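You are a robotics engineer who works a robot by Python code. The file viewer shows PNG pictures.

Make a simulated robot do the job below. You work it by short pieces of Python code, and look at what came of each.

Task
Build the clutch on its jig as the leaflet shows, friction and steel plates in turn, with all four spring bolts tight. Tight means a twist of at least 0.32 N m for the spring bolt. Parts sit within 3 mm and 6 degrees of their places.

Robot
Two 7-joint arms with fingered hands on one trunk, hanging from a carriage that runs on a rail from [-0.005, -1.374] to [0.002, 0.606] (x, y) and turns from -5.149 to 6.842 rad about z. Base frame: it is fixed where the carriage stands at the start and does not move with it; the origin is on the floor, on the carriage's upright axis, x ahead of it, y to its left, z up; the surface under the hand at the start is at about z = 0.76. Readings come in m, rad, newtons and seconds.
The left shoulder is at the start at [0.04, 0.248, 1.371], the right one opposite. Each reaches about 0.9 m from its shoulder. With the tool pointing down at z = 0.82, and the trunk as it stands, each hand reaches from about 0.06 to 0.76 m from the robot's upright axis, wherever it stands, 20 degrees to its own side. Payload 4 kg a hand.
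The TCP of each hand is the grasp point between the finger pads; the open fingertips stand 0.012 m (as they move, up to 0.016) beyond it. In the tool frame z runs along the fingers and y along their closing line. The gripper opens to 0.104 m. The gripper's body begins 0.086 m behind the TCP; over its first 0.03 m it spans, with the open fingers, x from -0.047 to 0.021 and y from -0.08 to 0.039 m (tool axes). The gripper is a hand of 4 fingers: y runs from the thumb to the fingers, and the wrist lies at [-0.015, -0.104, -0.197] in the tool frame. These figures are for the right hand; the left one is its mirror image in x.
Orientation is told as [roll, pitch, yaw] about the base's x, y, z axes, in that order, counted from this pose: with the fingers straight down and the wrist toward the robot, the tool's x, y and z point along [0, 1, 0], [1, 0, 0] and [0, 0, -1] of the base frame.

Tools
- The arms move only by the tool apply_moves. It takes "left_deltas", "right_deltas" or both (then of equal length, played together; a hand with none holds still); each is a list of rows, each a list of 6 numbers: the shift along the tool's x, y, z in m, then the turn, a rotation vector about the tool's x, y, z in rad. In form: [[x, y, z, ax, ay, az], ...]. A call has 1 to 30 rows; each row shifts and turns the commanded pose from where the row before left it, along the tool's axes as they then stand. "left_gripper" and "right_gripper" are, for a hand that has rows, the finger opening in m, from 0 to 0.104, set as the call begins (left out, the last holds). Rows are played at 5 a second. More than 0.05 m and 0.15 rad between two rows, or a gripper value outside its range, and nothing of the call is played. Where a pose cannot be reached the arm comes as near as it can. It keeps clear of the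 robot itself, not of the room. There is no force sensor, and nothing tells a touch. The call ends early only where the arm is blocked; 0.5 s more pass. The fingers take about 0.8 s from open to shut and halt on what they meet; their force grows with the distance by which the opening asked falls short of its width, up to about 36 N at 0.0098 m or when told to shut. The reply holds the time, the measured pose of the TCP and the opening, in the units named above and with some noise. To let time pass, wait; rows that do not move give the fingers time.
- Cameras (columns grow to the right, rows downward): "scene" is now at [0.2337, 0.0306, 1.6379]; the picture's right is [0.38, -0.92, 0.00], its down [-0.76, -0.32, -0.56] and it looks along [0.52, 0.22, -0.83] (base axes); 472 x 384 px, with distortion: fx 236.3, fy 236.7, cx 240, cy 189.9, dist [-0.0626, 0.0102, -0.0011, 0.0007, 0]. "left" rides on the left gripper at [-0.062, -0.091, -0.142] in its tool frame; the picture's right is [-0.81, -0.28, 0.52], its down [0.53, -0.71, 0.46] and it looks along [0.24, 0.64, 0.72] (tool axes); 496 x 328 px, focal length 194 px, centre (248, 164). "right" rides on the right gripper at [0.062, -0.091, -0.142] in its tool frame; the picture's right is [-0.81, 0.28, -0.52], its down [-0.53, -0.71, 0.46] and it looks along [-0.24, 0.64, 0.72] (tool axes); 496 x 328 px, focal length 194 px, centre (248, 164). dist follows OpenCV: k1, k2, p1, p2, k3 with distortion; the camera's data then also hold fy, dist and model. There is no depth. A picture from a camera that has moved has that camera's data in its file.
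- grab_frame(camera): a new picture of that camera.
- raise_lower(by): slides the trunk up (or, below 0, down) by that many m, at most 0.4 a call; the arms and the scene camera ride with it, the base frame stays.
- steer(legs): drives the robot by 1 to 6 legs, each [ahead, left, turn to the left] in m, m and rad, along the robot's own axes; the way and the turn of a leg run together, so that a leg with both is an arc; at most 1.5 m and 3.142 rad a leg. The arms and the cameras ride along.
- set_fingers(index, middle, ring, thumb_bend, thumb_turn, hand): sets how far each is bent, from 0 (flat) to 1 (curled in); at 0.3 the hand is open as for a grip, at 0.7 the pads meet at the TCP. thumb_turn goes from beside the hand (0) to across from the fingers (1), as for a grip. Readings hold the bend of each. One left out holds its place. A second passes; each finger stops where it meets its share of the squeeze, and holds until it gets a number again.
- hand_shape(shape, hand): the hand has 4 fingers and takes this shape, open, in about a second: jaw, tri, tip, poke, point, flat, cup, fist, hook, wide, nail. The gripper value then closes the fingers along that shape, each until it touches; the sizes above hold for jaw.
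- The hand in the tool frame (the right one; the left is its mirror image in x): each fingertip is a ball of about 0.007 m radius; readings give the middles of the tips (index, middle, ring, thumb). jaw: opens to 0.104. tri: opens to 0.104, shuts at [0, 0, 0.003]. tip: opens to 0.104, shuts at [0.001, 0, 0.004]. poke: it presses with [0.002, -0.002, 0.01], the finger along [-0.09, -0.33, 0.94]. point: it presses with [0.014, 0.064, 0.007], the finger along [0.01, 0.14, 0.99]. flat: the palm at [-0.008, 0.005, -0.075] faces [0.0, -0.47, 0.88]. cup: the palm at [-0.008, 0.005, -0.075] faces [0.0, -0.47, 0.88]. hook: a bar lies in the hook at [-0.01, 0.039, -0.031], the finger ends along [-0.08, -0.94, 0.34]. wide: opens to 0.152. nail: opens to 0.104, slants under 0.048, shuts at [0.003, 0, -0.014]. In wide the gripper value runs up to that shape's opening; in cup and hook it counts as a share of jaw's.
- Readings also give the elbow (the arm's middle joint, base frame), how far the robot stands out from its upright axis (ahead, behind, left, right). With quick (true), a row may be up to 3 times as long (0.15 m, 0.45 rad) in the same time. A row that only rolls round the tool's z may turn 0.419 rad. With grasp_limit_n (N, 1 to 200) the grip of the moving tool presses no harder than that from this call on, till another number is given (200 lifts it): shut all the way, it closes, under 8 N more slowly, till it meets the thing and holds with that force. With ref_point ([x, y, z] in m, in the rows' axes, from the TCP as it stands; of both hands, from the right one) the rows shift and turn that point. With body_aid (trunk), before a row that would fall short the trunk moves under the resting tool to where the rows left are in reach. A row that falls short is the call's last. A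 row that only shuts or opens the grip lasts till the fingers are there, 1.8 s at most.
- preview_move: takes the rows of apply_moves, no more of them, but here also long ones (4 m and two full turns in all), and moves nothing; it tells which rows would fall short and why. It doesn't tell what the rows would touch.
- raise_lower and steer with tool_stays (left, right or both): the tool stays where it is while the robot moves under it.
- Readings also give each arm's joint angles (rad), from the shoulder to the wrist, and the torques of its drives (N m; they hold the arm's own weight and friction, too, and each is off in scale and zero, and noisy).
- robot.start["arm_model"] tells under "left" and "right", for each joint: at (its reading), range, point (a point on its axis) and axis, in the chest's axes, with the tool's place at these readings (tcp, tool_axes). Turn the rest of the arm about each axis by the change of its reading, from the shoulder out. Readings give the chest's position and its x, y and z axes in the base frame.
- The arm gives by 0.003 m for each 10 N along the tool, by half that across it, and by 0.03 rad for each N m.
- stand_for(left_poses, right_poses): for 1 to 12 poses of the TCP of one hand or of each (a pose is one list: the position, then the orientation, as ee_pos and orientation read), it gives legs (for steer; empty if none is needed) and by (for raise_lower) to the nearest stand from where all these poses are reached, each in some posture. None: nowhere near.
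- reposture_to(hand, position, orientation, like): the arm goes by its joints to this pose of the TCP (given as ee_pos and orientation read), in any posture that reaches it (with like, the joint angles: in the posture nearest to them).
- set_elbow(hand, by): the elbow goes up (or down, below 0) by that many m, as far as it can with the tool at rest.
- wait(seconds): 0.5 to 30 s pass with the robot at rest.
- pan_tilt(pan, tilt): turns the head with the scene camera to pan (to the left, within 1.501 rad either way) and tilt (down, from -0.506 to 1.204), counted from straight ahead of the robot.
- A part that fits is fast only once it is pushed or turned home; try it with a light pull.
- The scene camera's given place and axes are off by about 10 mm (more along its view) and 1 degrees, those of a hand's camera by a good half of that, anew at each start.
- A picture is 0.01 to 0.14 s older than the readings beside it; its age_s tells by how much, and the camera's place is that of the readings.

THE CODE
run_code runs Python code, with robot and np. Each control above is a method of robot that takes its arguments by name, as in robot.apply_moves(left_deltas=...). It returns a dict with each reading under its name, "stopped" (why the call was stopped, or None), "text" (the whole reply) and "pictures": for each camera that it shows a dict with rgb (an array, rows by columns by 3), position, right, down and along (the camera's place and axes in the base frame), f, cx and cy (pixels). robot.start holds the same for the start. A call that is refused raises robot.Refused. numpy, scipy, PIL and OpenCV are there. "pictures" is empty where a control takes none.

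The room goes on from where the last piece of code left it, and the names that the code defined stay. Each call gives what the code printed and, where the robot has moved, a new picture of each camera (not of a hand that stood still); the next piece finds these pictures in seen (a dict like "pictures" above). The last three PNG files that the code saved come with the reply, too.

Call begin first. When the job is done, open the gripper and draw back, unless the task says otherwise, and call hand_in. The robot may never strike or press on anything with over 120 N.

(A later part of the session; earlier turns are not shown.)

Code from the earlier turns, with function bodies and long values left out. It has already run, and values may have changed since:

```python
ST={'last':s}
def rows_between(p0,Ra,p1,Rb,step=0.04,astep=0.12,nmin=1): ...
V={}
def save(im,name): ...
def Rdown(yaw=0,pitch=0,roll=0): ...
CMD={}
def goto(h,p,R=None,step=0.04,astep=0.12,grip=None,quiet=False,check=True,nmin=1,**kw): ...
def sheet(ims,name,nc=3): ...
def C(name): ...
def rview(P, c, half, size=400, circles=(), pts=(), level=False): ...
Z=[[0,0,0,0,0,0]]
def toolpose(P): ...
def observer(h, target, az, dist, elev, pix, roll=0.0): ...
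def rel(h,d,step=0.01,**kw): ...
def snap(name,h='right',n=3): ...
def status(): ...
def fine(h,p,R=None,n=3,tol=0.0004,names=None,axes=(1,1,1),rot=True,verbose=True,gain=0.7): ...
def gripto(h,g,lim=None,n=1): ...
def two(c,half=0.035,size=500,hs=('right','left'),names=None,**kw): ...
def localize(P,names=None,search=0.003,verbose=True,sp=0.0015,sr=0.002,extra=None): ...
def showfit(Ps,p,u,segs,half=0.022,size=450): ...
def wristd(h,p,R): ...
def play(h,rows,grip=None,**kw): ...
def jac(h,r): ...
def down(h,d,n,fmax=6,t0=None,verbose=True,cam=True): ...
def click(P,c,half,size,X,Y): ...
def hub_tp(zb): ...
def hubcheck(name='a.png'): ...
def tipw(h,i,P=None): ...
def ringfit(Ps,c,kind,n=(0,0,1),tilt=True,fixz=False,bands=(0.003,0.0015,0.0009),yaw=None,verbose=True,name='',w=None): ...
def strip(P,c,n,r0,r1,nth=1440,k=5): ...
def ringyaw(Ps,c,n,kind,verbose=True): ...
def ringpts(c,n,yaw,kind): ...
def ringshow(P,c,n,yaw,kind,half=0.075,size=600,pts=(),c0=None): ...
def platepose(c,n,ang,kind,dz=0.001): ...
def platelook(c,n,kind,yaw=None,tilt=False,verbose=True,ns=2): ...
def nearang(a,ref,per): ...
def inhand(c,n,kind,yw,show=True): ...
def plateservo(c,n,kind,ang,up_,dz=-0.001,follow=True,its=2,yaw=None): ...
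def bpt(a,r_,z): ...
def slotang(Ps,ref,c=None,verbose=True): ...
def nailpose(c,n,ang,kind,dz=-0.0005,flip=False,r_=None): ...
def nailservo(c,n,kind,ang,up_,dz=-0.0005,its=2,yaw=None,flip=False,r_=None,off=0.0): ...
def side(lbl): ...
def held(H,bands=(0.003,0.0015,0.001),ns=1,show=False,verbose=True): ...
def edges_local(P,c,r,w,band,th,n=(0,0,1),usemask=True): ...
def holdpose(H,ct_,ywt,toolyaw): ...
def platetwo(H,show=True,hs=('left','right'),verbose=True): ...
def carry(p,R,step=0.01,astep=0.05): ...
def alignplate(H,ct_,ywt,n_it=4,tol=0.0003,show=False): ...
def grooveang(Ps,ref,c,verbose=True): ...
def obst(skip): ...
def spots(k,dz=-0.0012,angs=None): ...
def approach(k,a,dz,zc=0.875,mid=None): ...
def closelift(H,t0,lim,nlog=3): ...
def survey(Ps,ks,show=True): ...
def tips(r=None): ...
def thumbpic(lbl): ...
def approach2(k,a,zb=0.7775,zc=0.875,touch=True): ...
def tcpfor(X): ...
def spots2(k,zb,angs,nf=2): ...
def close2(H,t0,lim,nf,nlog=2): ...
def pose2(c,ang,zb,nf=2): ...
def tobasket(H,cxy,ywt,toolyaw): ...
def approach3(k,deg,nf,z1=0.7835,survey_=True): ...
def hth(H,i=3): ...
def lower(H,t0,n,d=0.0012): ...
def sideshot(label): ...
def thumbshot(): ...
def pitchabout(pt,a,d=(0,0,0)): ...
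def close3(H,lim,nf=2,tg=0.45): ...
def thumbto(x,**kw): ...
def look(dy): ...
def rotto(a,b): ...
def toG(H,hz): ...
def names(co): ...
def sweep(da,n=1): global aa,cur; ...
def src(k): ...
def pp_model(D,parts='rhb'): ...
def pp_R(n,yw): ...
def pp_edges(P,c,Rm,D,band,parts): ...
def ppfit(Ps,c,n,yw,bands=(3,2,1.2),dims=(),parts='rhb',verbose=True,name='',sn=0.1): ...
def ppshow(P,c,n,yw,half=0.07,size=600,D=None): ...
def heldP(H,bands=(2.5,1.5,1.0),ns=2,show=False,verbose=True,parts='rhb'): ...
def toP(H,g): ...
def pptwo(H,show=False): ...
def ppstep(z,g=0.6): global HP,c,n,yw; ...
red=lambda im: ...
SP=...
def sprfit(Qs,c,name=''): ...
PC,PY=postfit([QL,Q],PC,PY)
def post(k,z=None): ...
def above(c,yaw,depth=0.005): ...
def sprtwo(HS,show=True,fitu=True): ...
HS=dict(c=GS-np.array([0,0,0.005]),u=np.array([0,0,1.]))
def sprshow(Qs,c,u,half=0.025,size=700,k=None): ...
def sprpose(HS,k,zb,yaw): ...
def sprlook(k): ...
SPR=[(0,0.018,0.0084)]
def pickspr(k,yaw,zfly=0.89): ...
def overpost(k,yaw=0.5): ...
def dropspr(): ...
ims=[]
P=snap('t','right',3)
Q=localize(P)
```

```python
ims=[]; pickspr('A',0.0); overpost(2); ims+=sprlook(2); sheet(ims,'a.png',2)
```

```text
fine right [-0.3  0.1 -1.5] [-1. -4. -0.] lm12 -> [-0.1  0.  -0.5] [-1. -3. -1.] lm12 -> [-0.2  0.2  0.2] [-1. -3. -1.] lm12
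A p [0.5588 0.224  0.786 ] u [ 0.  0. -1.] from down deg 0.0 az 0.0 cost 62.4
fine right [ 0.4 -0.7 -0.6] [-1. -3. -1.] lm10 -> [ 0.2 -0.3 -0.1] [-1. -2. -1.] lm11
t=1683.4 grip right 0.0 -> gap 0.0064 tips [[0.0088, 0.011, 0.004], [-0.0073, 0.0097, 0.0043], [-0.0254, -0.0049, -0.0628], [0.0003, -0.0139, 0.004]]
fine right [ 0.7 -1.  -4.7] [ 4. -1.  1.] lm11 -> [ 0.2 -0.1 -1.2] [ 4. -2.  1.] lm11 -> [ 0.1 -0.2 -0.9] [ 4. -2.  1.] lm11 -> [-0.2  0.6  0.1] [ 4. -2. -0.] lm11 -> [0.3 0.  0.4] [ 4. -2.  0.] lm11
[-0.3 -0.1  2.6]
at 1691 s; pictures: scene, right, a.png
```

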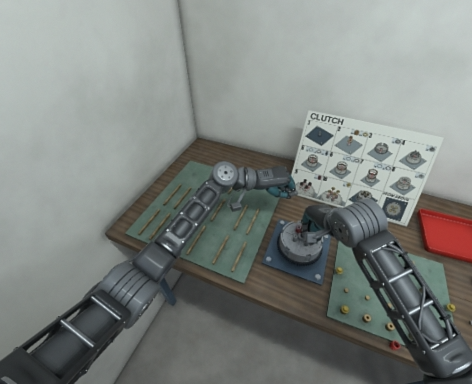

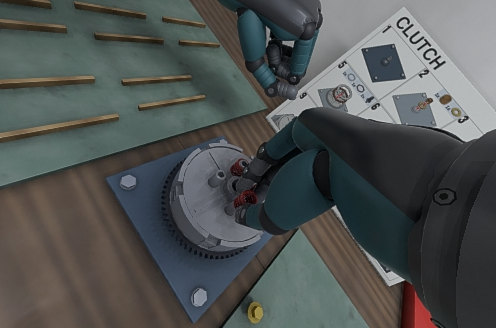

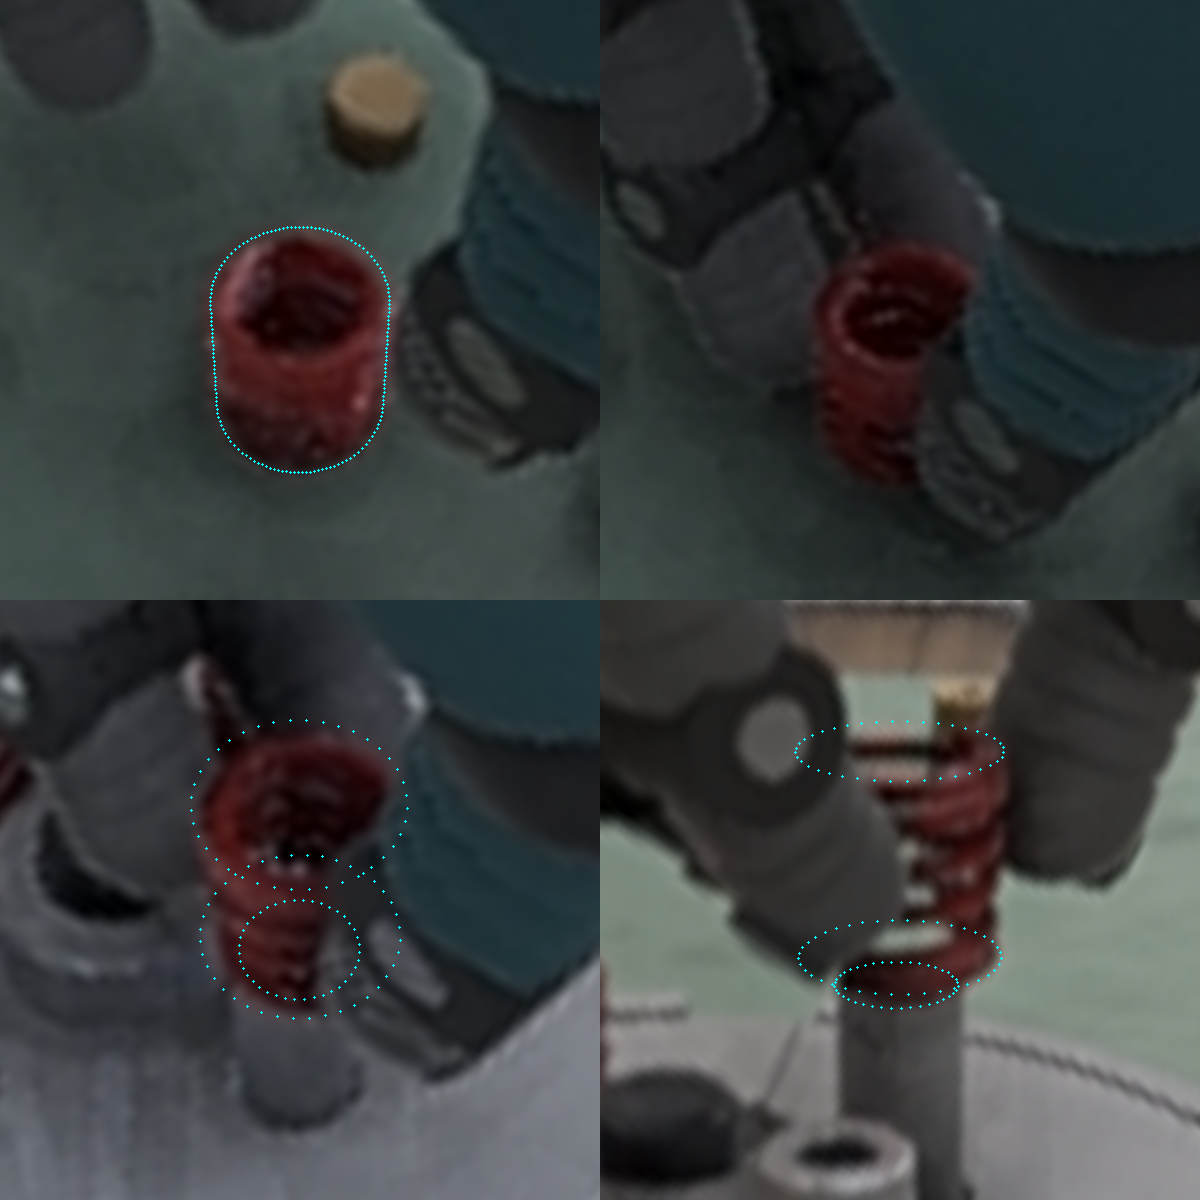

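```python
rel('right',[0.0005,0.0,-0.0012],quiet=True)
ok,t0=down('right',[0,0,-0.0014],4,fmax=2.0)
ims=sprlook(2); sheet(ims,'a.png',2)
p,R=above(SP['B'],1.745,0.004)
print(robot.preview_move(right_deltas=rows_between(*CMD['right'],p+[0,0,0.1],R,0.03,0.12)[:30])['text'])
```

```text
cmd z 0.8605 at [0.65   0.3869 0.8612] F [-0. -0. -0.]
  cmd z 0.8591 at [0.6498 0.387  0.8596] F [-0.2 -0.1  0.3]
  cmd z 0.8577 at [0.65   0.3869 0.8584] F [ 0.2 -0.1 -0.2]
  cmd z 0.8563 at [0.65   0.387  0.8567] F [-0.1 -0.2  0.2]
[ 0.7  0.7 -4. ]
every row is in reach
right fingertips at the last pose, as now bent (base frame): [[0.48, 0.139, 0.875], [0.497, 0.141, 0.875], [0.516, 0.129, 0.94], [0.493, 0.116, 0.876]]
at 1694 s; pictures: scene, right, a.png
```

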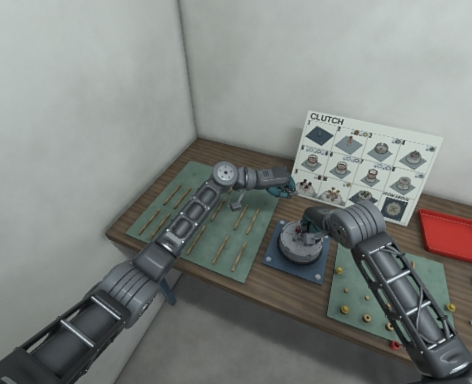

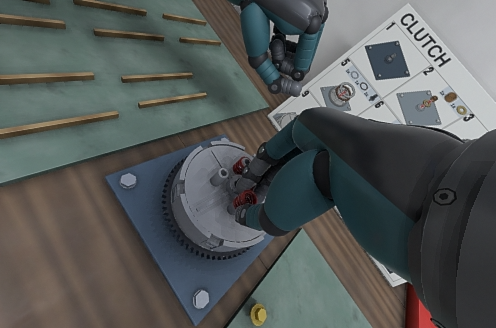

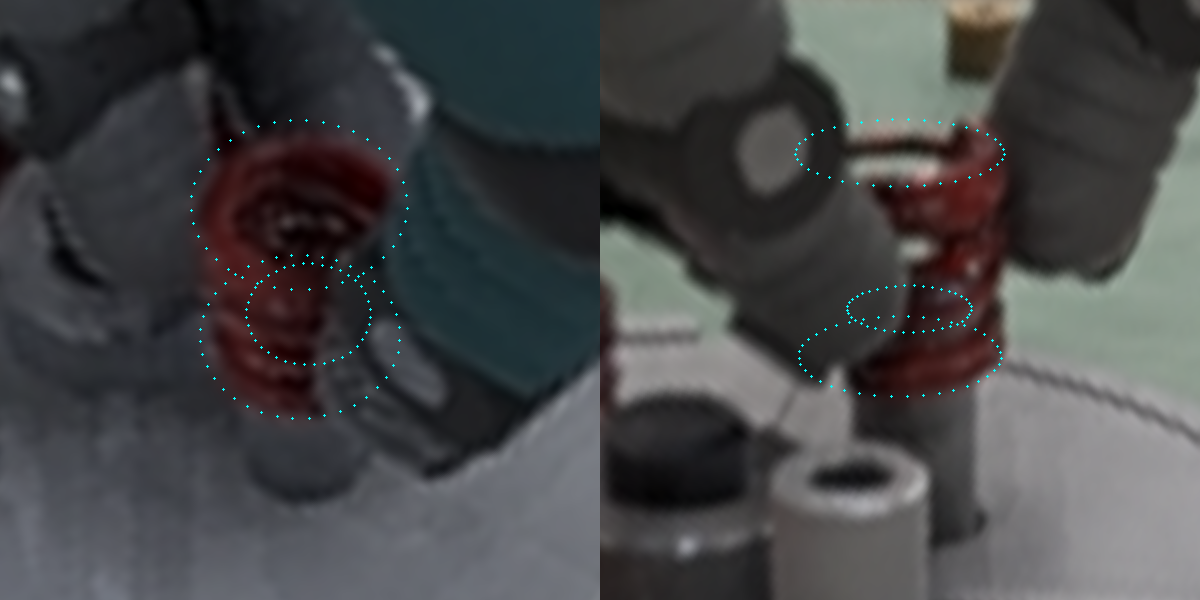

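```python
ims=[]; Qs=dropspr()
p,R=above(SP['B'],1.745,0.004)
goto('right',[0.55,0.22,0.89],Rdown(1.0),quiet=True,grip=0.03); goto('right',p+[0,0,0.06],R); status()
goto('right',p+[0,0,0.028],R,step=0.015,quiet=True); P=fine('right',p+[0,0,0.028],R,n=2); Q=C(P); SP['B']=sprfit([Q],SP['B'],'B'); ims.extend(showfit([Q],SP['B'],[0,0,-1],SPR,0.028,600)); ims.append(rview(Q,SP['B'],0.07,600)); sheet(ims,'a.png',2)
```

```text
t=1700.8 right [0.4905, 0.1299, 0.8397] [0.004, -0.004, 1.744] gap 0.0283 err mm [ 0.4 -0.   1.7] mrad [ 3.  5. -1.]
robot [0.0025, 0.4116, -0.101] chest [0.0022, 0.4125, 1.1158] out [0.79, 0.094, 0.387, 0.543] elbows [0.3251, 0.7002, 0.9235] [0.1935, -0.071, 0.9708] stopped None
fine right [ 3.  -0.5 -1.2] [ 7. -3. -6.] lm4 -> [ 1.1 -0.4 -1.2] [-4.  3.  6.] lm4 -> [-0.4 -0.   0.4] [-5.  3.  3.] lm5
B p [0.4888 0.1305 0.778 ] u [ 0.  0. -1.] from down deg 0.0 az 0.0 cost 13.9
at 1703 s; pictures: scene, right, a.png
```

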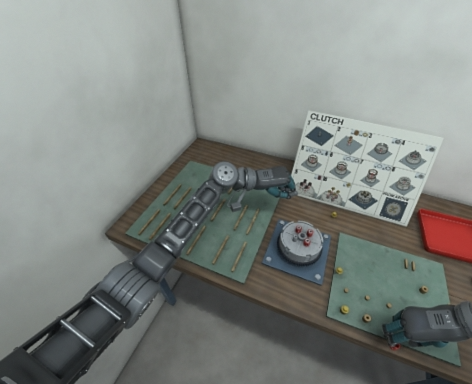

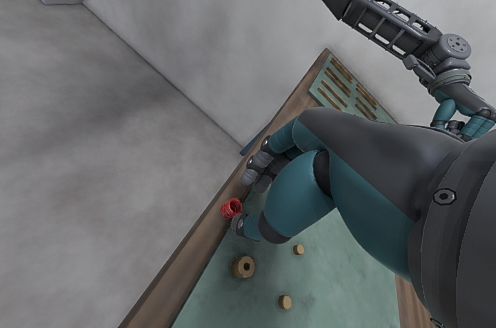

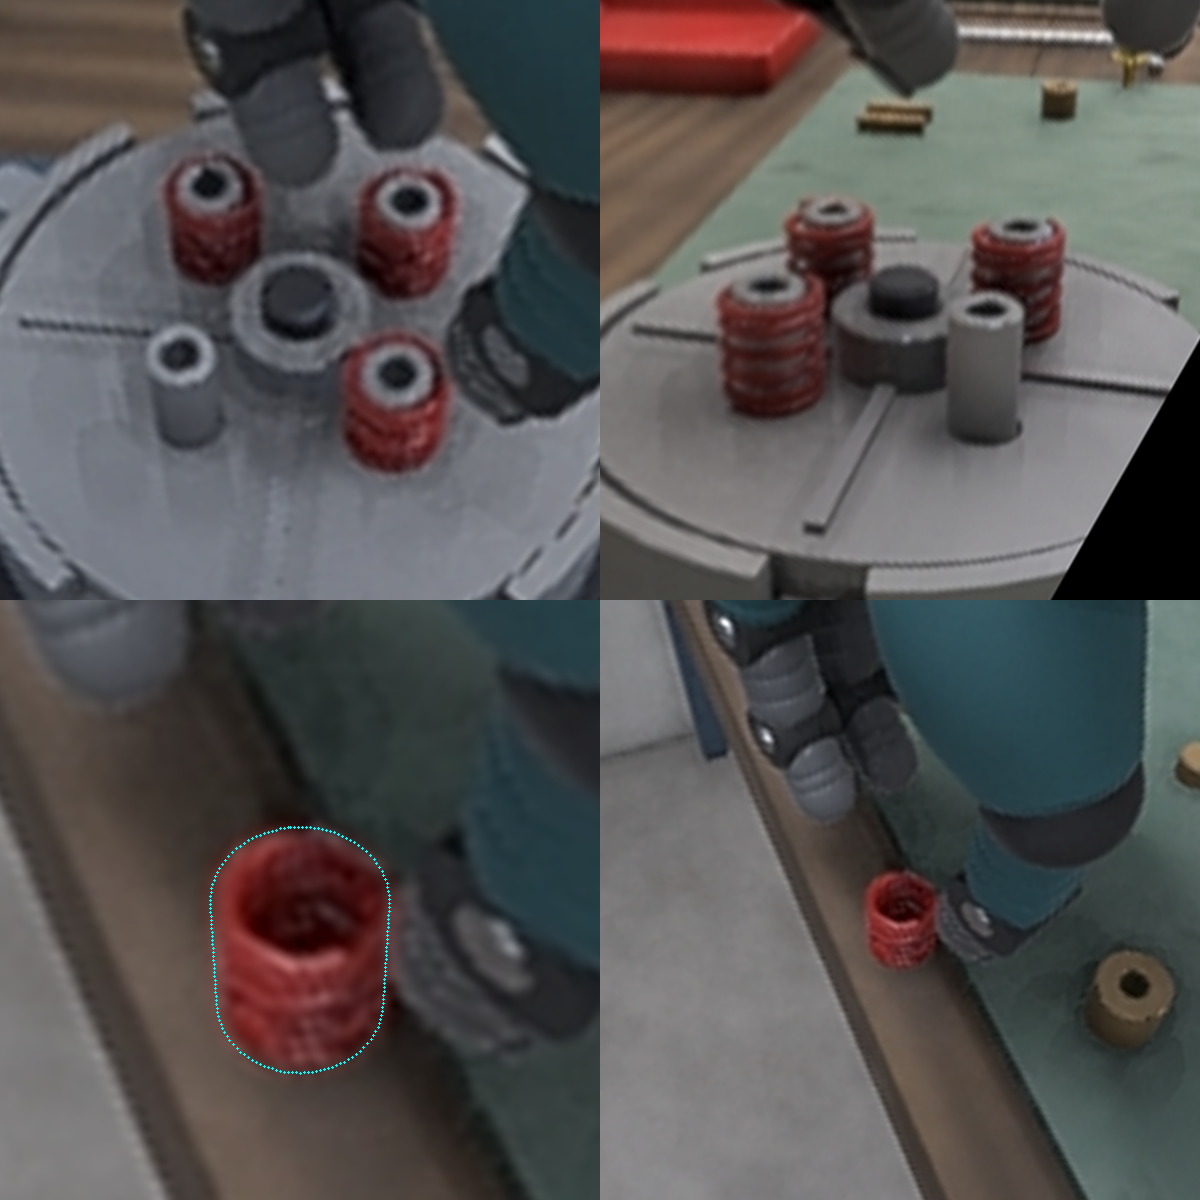

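```python
ims=[]
for hgt in (0.012,0.0,0.0):
    p,R=above(SP['B'],1.745,0.0042); e=p+[0,0,hgt]-toolpose(P)[0]; print((e*1000).round(1))
    if np.abs(e).max()>0.0005: rel('right',e,step=0.005,quiet=True)
    P=snap('t','right',3); Q=localize(P,verbose=False); SP['B']=sprfit([Q],SP['B'],'B')
ims.extend(showfit([Q],SP['B'],[0,0,-1],SPR,0.028,600)); q,Rq=toolpose(P); print((Rq.T@(SP['B']-q)*1000).round(1)); sheet(ims,'a.png',1)
```

```text
[ -1.7   0.2 -15.8]
B p [0.4885 0.1309 0.778 ] u [ 0.  0. -1.] from down deg 0.0 az 0.0 cost 13.1
[ -0.1   1.4 -12.2]
B p [0.4888 0.1312 0.778 ] u [ 0.  0. -1.] from down deg 0.0 az 0.0 cost 12.8
[-0.4 -0.2 -2.1]
B p [0.4885 0.131  0.778 ] u [ 0.  0. -1.] from down deg 0.0 az 0.0 cost 21.2
[0.2 0.6 2. ]
at 1706 s; pictures: scene, right, a.png
```

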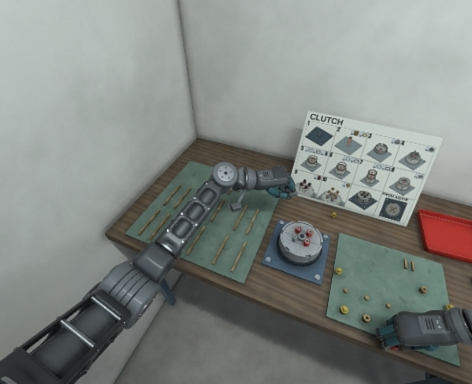

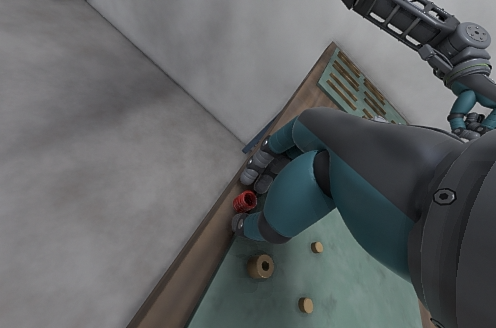

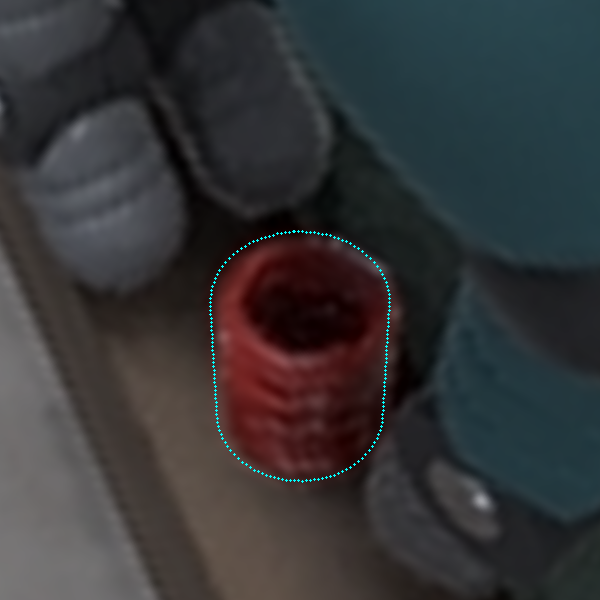

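```python
t0=np.array(ST['last']['right_joint torques']); ok,t0=down('right',[0,0,-0.001],2,fmax=2.0,t0=t0)
P=V['tright']; q,Rq=toolpose(P); print((Rq.T@(SP['B']-q)*1000).round(1))
ims=[]; gripto('right',0.0,4,n=7); ims.append(rview(localize(snap('t','right',2),verbose=False),SP['B'],0.028,600))
rel('right',[0,0,0.012],step=0.004,quiet=True); P=snap('t','right',2); q,Rq=toolpose(P); ims.append(rview(C(P),q+Rq@HS['c'],0.028,600,circles=[(q+Rq@HS['c'],0.0075)])); sheet(ims,'a.png',2)
```

```text
cmd z 0.7732 at [0.4893 0.1304 0.779 ] F [-0.7  0.1  1.8]
  cmd z 0.7722 at [0.4891 0.13   0.7797] F [-1.5  0.4  4.6]
  contact
[0.4 1.1 1.7]
t=1708.8 grip right 0.0 -> gap 0.0058 tips [[0.0091, 0.0074, 0.0042], [-0.0084, 0.0109, 0.0049], [-0.0248, -0.0074, -0.0597], [0.0, -0.0166, 0.0036]]
at 1710 s; pictures: scene, right, a.png
```

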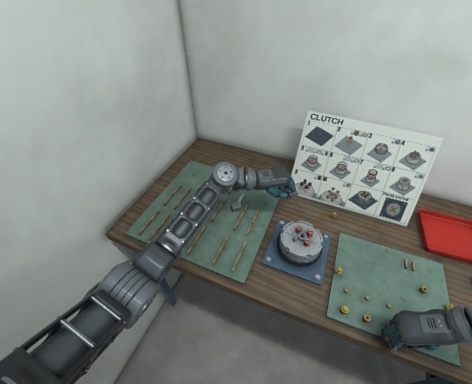

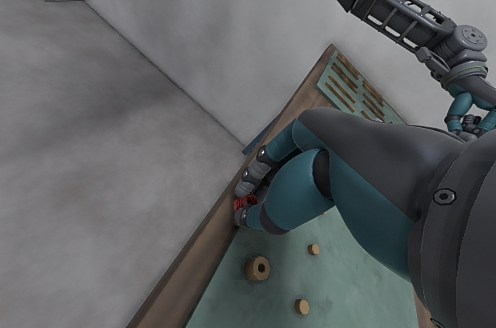

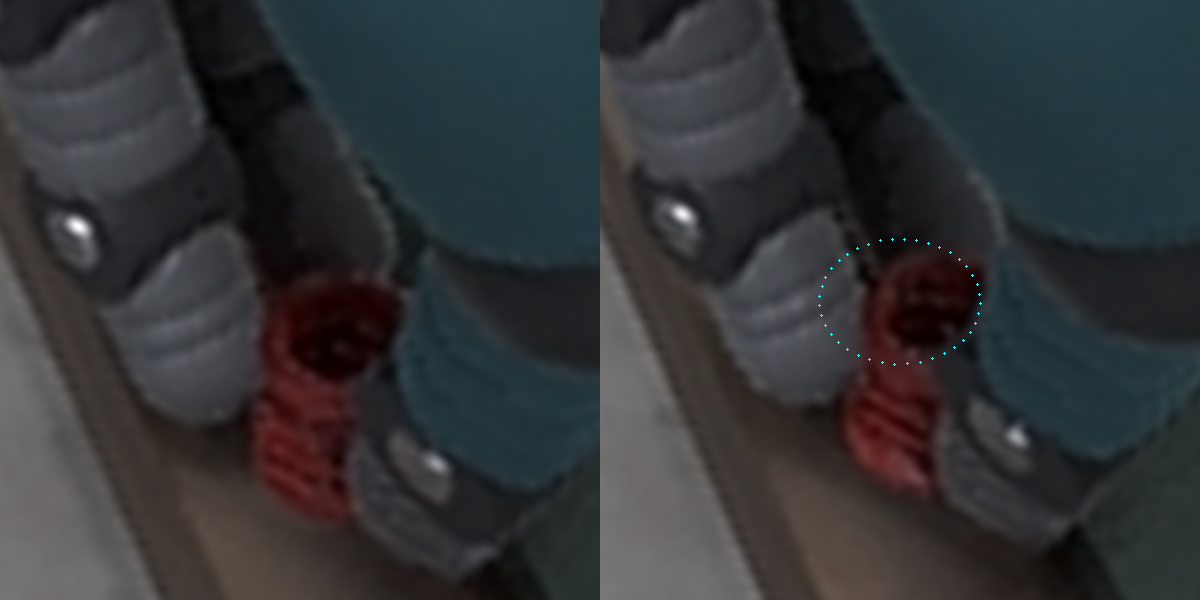

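```python
rel('right',[0,0,0.016],step=0.004,quiet=True); ims=[]
P=snap('t','right',2); q,Rq=toolpose(P); ims.append(rview(C(P),q+Rq@HS['c'],0.028,600,circles=[(q+Rq@HS['c'],0.0075)])); print(q)
goto('right',[0.50,0.116,CMD['right'][0][2]],None,step=0.008,quiet=True); goto('right',[0.556,0.116,CMD['right'][0][2]],None,step=0.008,quiet=True)
P=snap('t','right',2); Q=localize(P); q,Rq=toolpose(P); ims.append(rview(Q,q+Rq@HS['c'],0.028,600,circles=[(q+Rq@HS['c'],0.0075)])); print(q, ST['last']['right_fingertips']); sheet(ims,'a.png',2)
```

```text
[0.48919019 0.13004336 0.80171236]
loc right ['hold3', 'hold4'] 18 dv [-0.5 -0.8  0.  -0.8  0.7 -0.1] sd [0.07 0.16 0.2  0.34 0.8  0.45] med res 0.4
[0.55484404 0.11568791 0.80071445] [[0.0087, 0.0058, 0.0048], [-0.0091, 0.0103, 0.0046], [-0.0251, -0.006, -0.0612], [-0.0019, -0.0166, 0.0046]]
at 1714 s; pictures: scene, right, a.png
```

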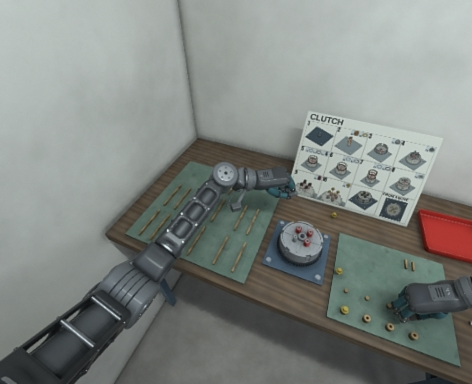

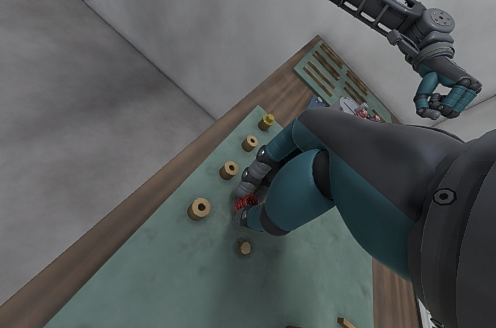

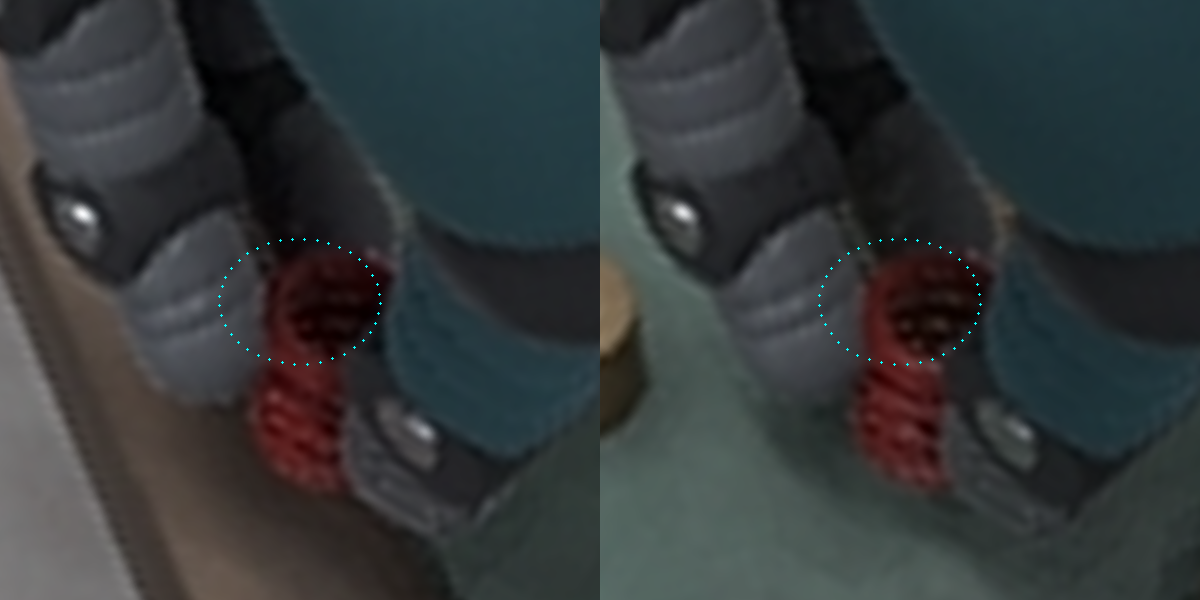

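```python
rel('right',[0,0,-0.012],step=0.004,quiet=True)
ok,t0=down('right',[0,0,-0.001],5,fmax=1.3)
play('right',Z*3,grip=0.03,grasp_limit_n=200); rel('right',[0,0,0.03],step=0.008,quiet=True)
P=snap('t','right',3); Q=localize(P); SP['B']=sprfit([Q],[0.556,0.113,0.786],'B'); save(showfit([Q],SP['B'],[0,0,-1],SPR,0.028,600)[0],'a.png')
```

```text
cmd z 0.7872 at [0.5555 0.1161 0.7884] F [-0. -0. -0.]
  cmd z 0.7862 at [0.5554 0.1161 0.7884] F [ 0.2  0.1 -0.4]
  cmd z 0.7852 at [0.5549 0.116  0.7872] F [-0.1  0.2  1. ]
  cmd z 0.7842 at [0.5547 0.1158 0.7872] F [-0.5  0.3  1.9]
  contact
loc right ['hold3', 'hold4'] 16 dv [ 0.4 -0.6  0.2 -2.9 -0.4 -0.3] sd [0.08 0.16 0.21 0.35 0.84 0.5 ] med res 0.31
B p [0.5576 0.1146 0.786 ] u [ 0.  0. -1.] from down deg 0.0 az 0.0 cost 185.1
at 1720 s; pictures: scene, right, a.png
```

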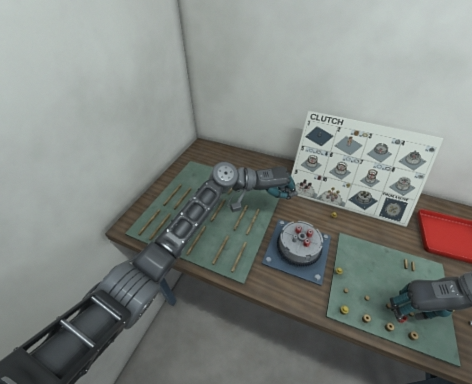

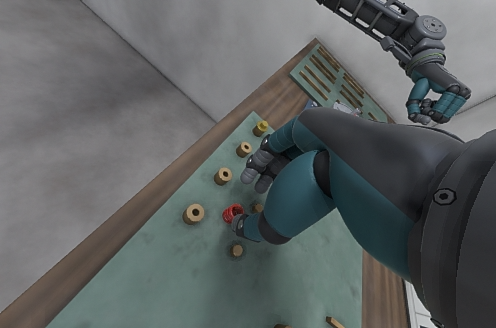

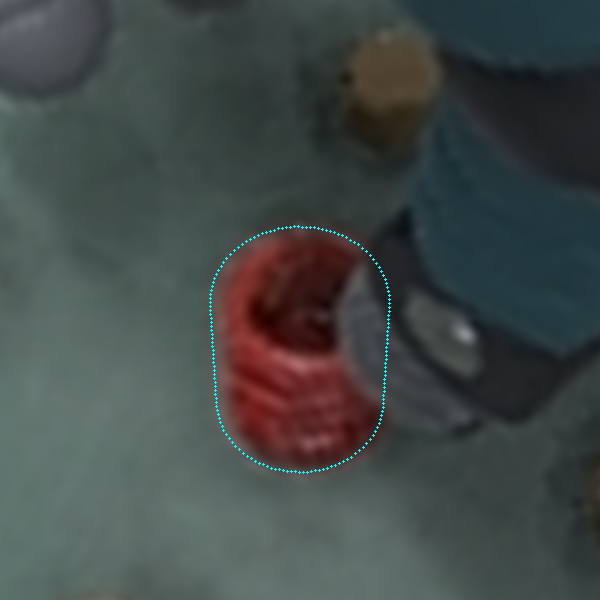

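```python
SP['B']=SP['B']+[0.001,0,0]
ims=[]; pickspr('B',0.1); overpost(1); ims+=sprlook(1); sheet(ims,'a.png',2)
```

```text
fine right [-0.8  0.4 -2.6] [ 0. -0. -3.] lm11 -> [-0.2  1.  -0.6] [ 0.  1. -4.] lm11 -> [0.2 0.3 1.1] [ 0.  1. -4.] lm11
B p [0.5586 0.1142 0.786 ] u [ 0.  0. -1.] from down deg 0.0 az 0.0 cost 52.8
fine right [ 0.7 -1.3 -1.1] [ 0. -1. -4.] lm11 -> [ 0.2 -0.3 -0.6] [ 0.  1. -4.] lm11 -> [0.1 0.  0.1] [-0.  1. -4.] lm11
t=1730.8 grip right 0.0 -> gap 0.0075 tips [[0.008, 0.011, 0.004], [-0.0094, 0.008, 0.0043], [-0.0248, -0.0056, -0.0615], [-0.0008, -0.0142, 0.0044]]
fine right [ 1.2 -1.2 -4.7] [ 2. -1.  2.] lm10 -> [-0.5 -0.2 -1.2] [ 2. -1.  3.] lm10 -> [ 0.1 -0.  -0.7] [ 1. -1.  1.] lm10 -> [ 0.3  0.4 -0.3] [ 2. -0.  2.] lm10
[-0.3 -0.5  3.3]
at 1739 s; pictures: scene, right, a.png
```

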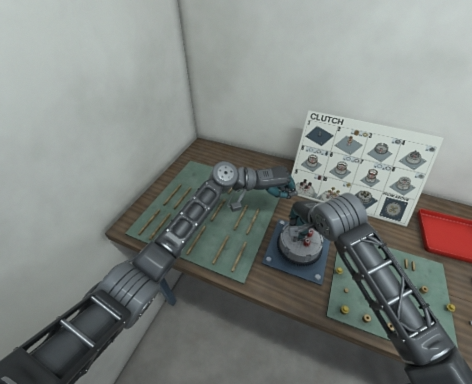

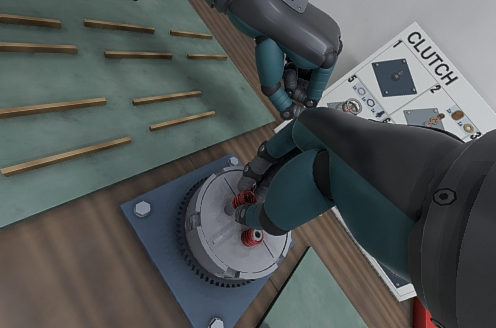

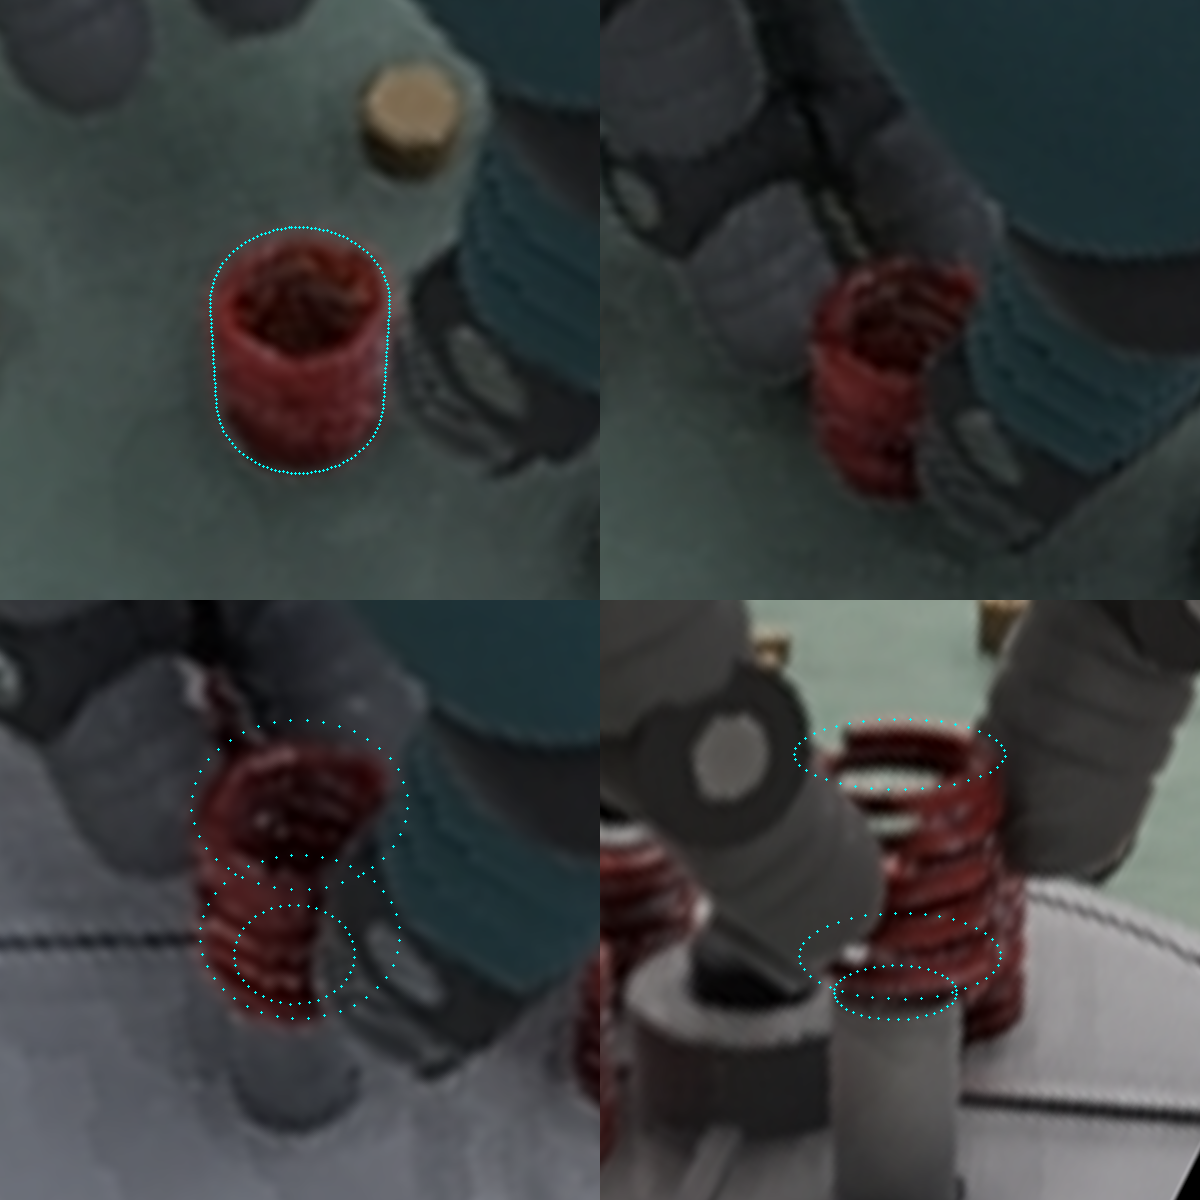

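```python
rel('right',[0.0009,0.0,-0.0012],quiet=True)
ok,t0=down('right',[0,0,-0.0014],4,fmax=2.0)
ims=sprlook(1); sheet(ims,'a.png',2)
```

```text
cmd z 0.8605 at [0.652  0.4195 0.8622] F [-0. -0. -0.]
  cmd z 0.8591 at [0.6526 0.4198 0.8602] F [-0.   0.3 -1. ]
  cmd z 0.8577 at [0.6523 0.42   0.8587] F [-0.5  0.1  0.2]
  cmd z 0.8563 at [0.6522 0.42   0.8575] F [-0.4  0.1  0.2]
[ 1.2 -0.2 -3.2]
at 1742 s; pictures: scene, right, a.png
```

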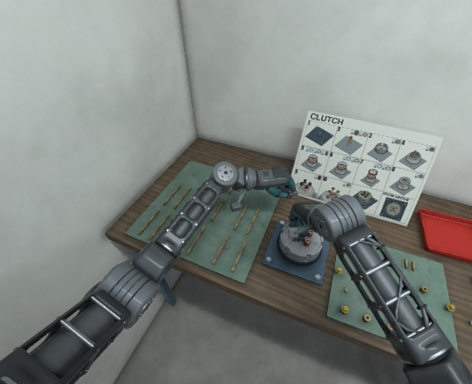

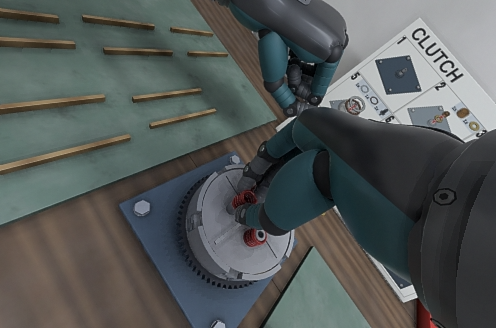

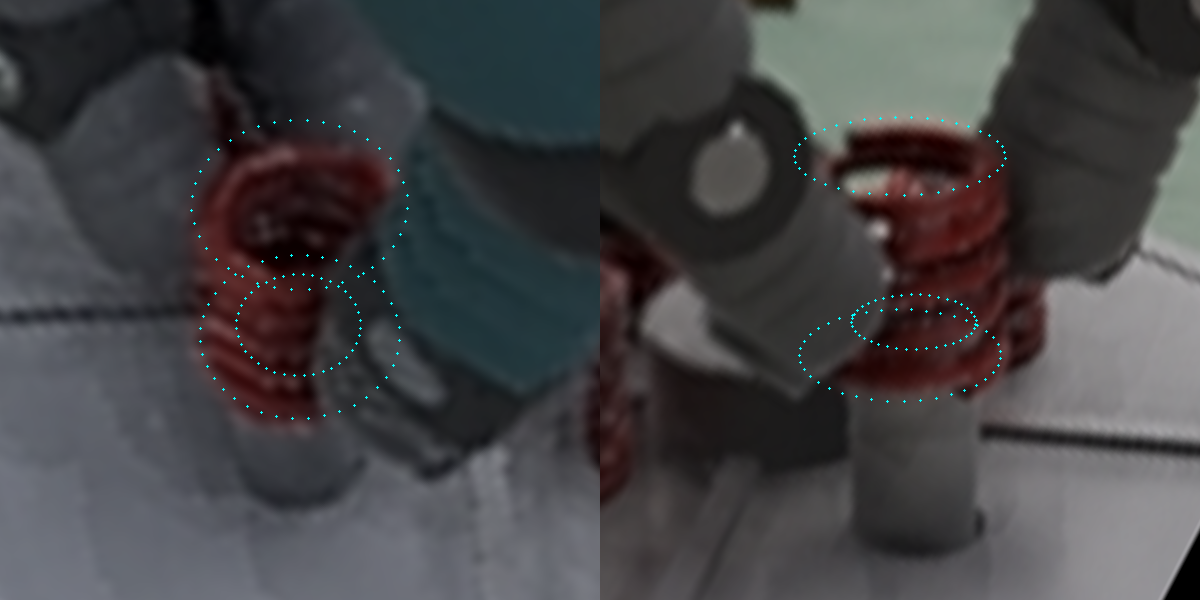

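```python
rel('right',[0,0,-0.001],quiet=True)
ims=[]; Qs=dropspr()
goto('right',[0.70,0.30,0.93],Rdown(0.5),quiet=True)
P=snap('t','right',4); Q=localize(P); QL=localize(snap('kleft','left',4))
ims.append(rview(QL,[0.90,0.44,0.80],0.06,600)); ims.append(rview(Q,[0.905,0.33,0.81],0.075,600)); sheet(ims,'a.png',2)
save(rview(Q,[0.92,0.30,0.86],0.2,1400),'b.png')
```

```text
loc right [] 35 dv [-1.  -0.8  0.9 -1.6  0.3  0.2] sd [0.23 0.1  0.16 0.45 1.02 0.53] med res 0.29
loc left [] 13 dv [-2.  -1.7  1.5  3.5 -0.4  0.1] sd [0.27 0.14 0.3  0.6  1.14 0.57] med res 0.29
at 1747 s; pictures: scene, right, a.png, b.png
```

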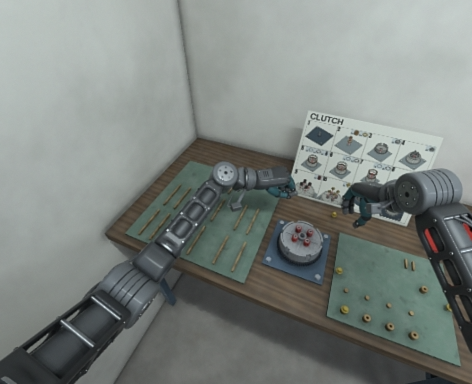

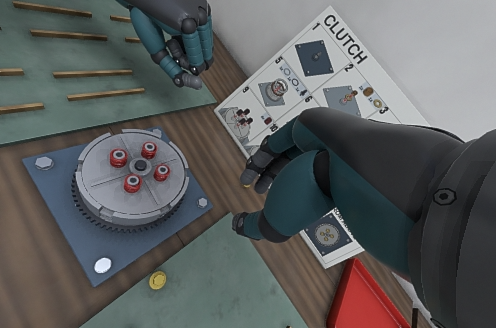

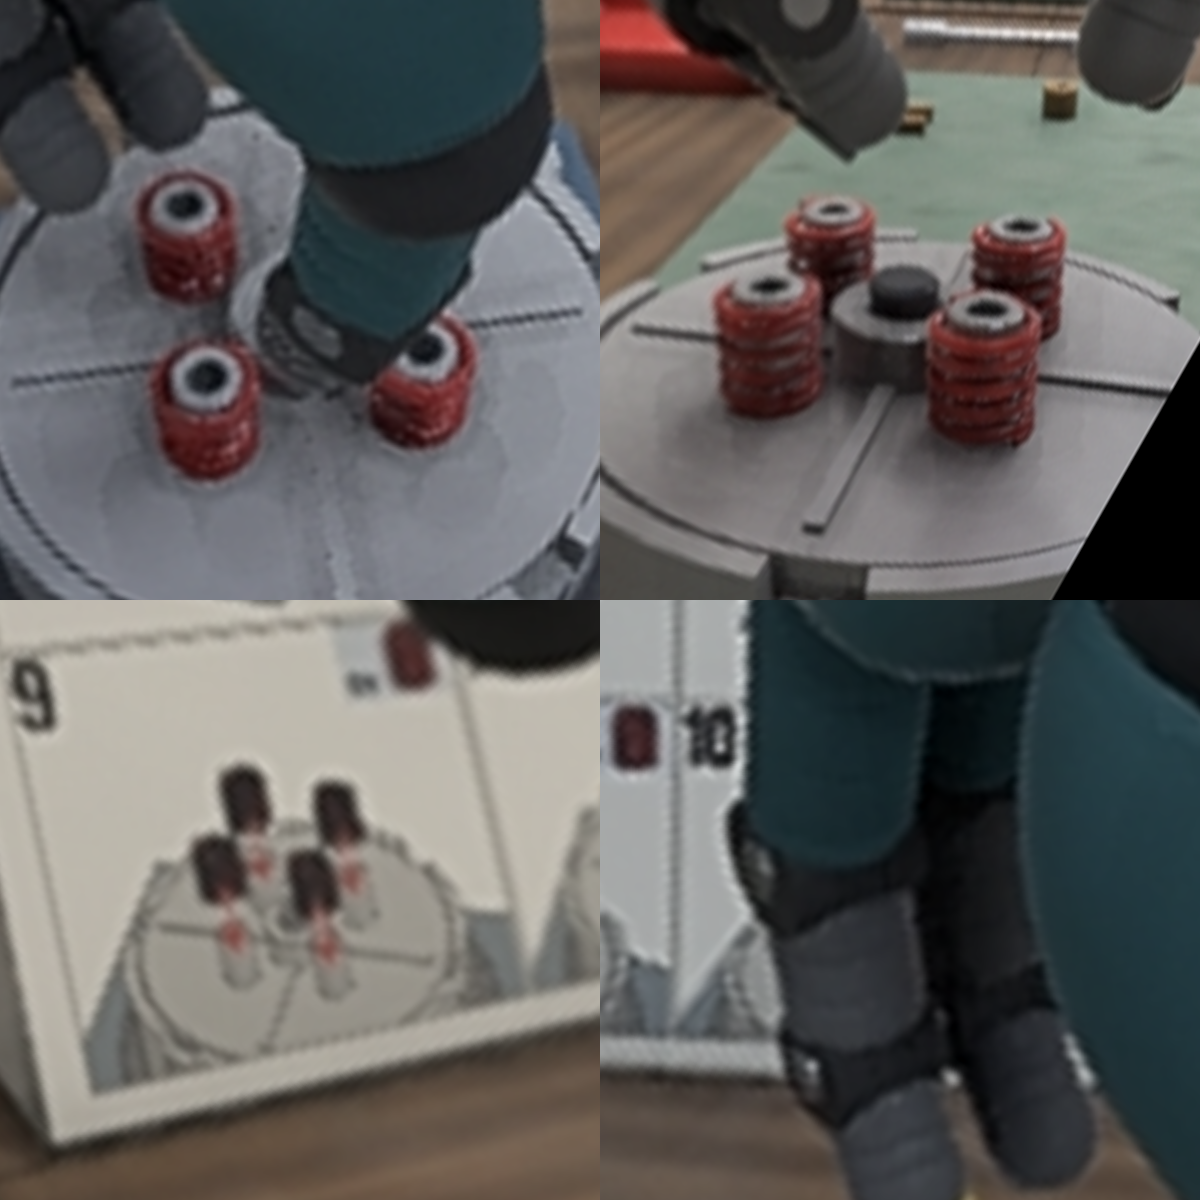

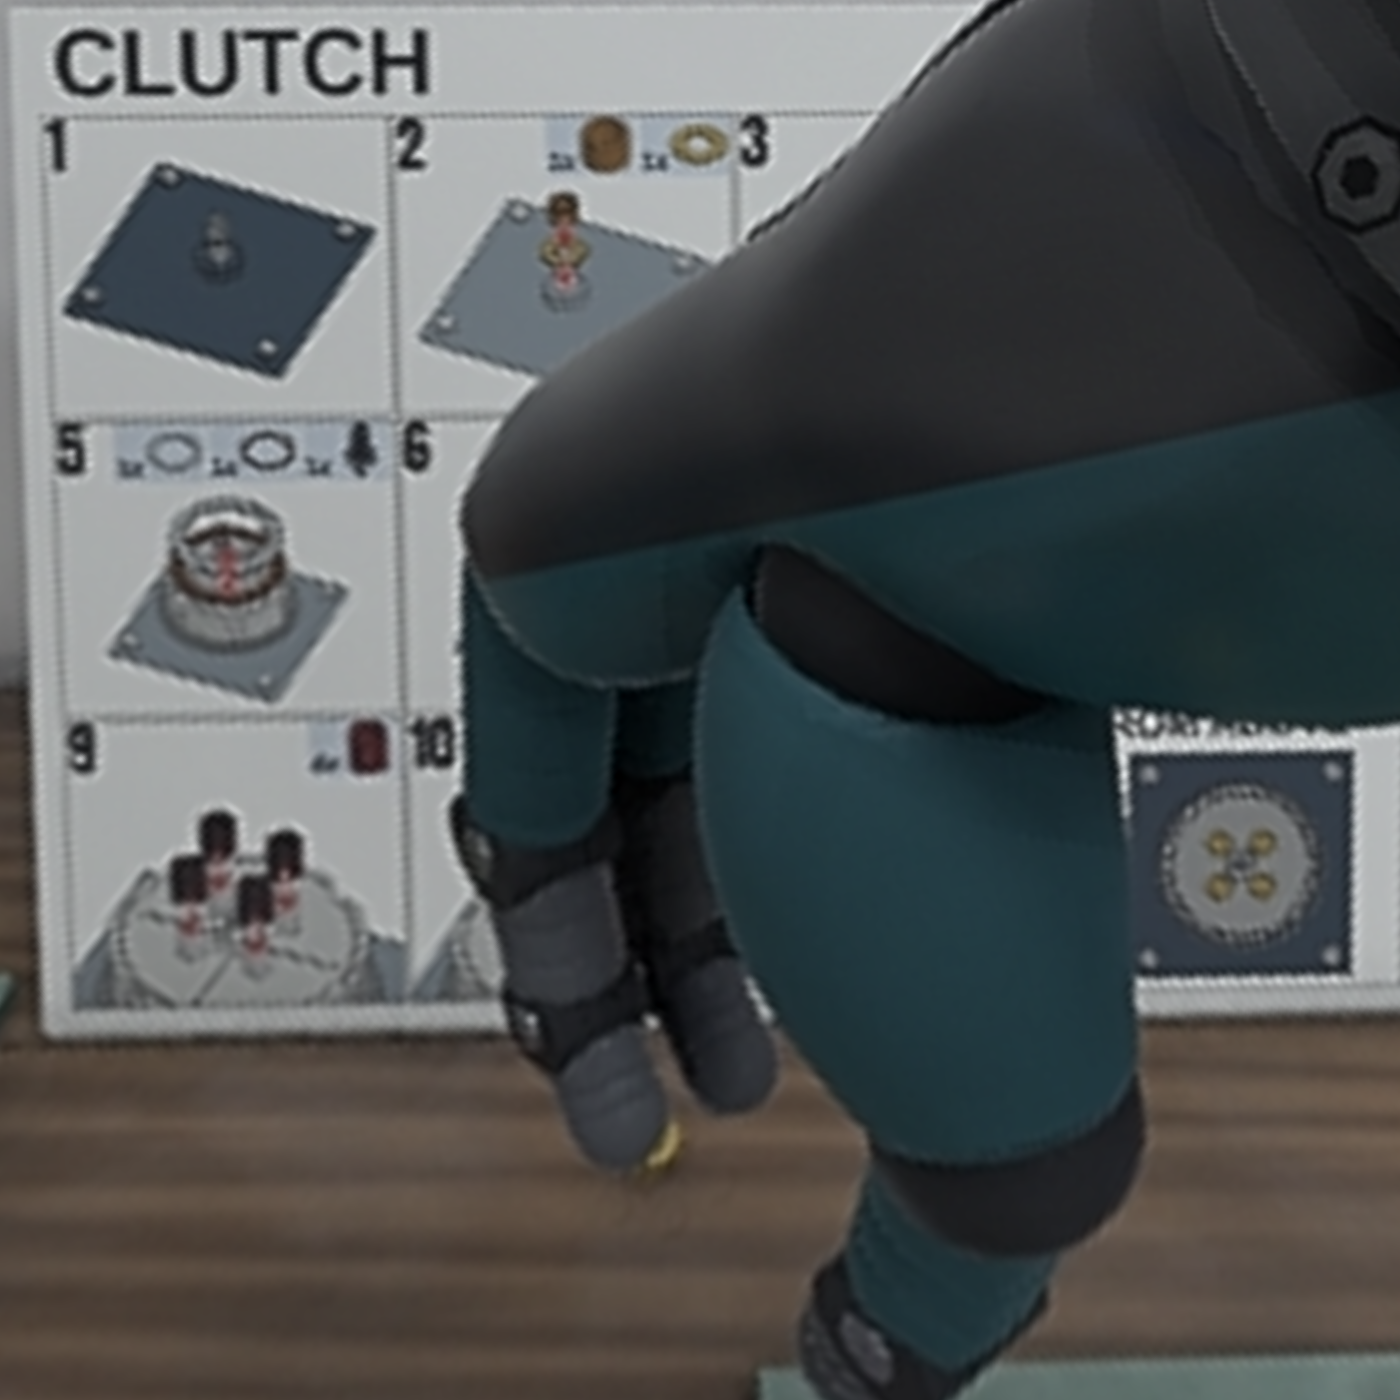

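```python
tg=np.array([0.905,0.335,0.805])
p,R=observer('right',tg,np.pi+0.15,0.17,0.5,(120,120),-0.5); print(p,R[:,2],wristd('right',p,R))
p,R=np.array([0.76,0.22,0.89]),Rdown(0.5)
goto('right',p,R)
P=snap('t','right',5); Q=localize(P); save(rview(Q,[0.905,0.29,0.805],0.11,1400),'a.png')
```

```text
[0.8890681  0.21632778 0.81060587] [ 0.4511202  -0.16708907 -0.87668228] 0.7187776634221125
t=1748.1 right [0.7611, 0.2189, 0.8938] [0.0, 0.002, 0.499] gap 0.0277 err mm [ 1.1 -1.1  3.8] mrad [-1.  2. -1.]
loc right [] 20 dv [ 1.   1.2  0.7  1.   0.8 -1.4] sd [0.3  0.09 0.48 1.09 1.5  0.72] med res 0.31
at 1748 s; pictures: scene, right, a.png
```

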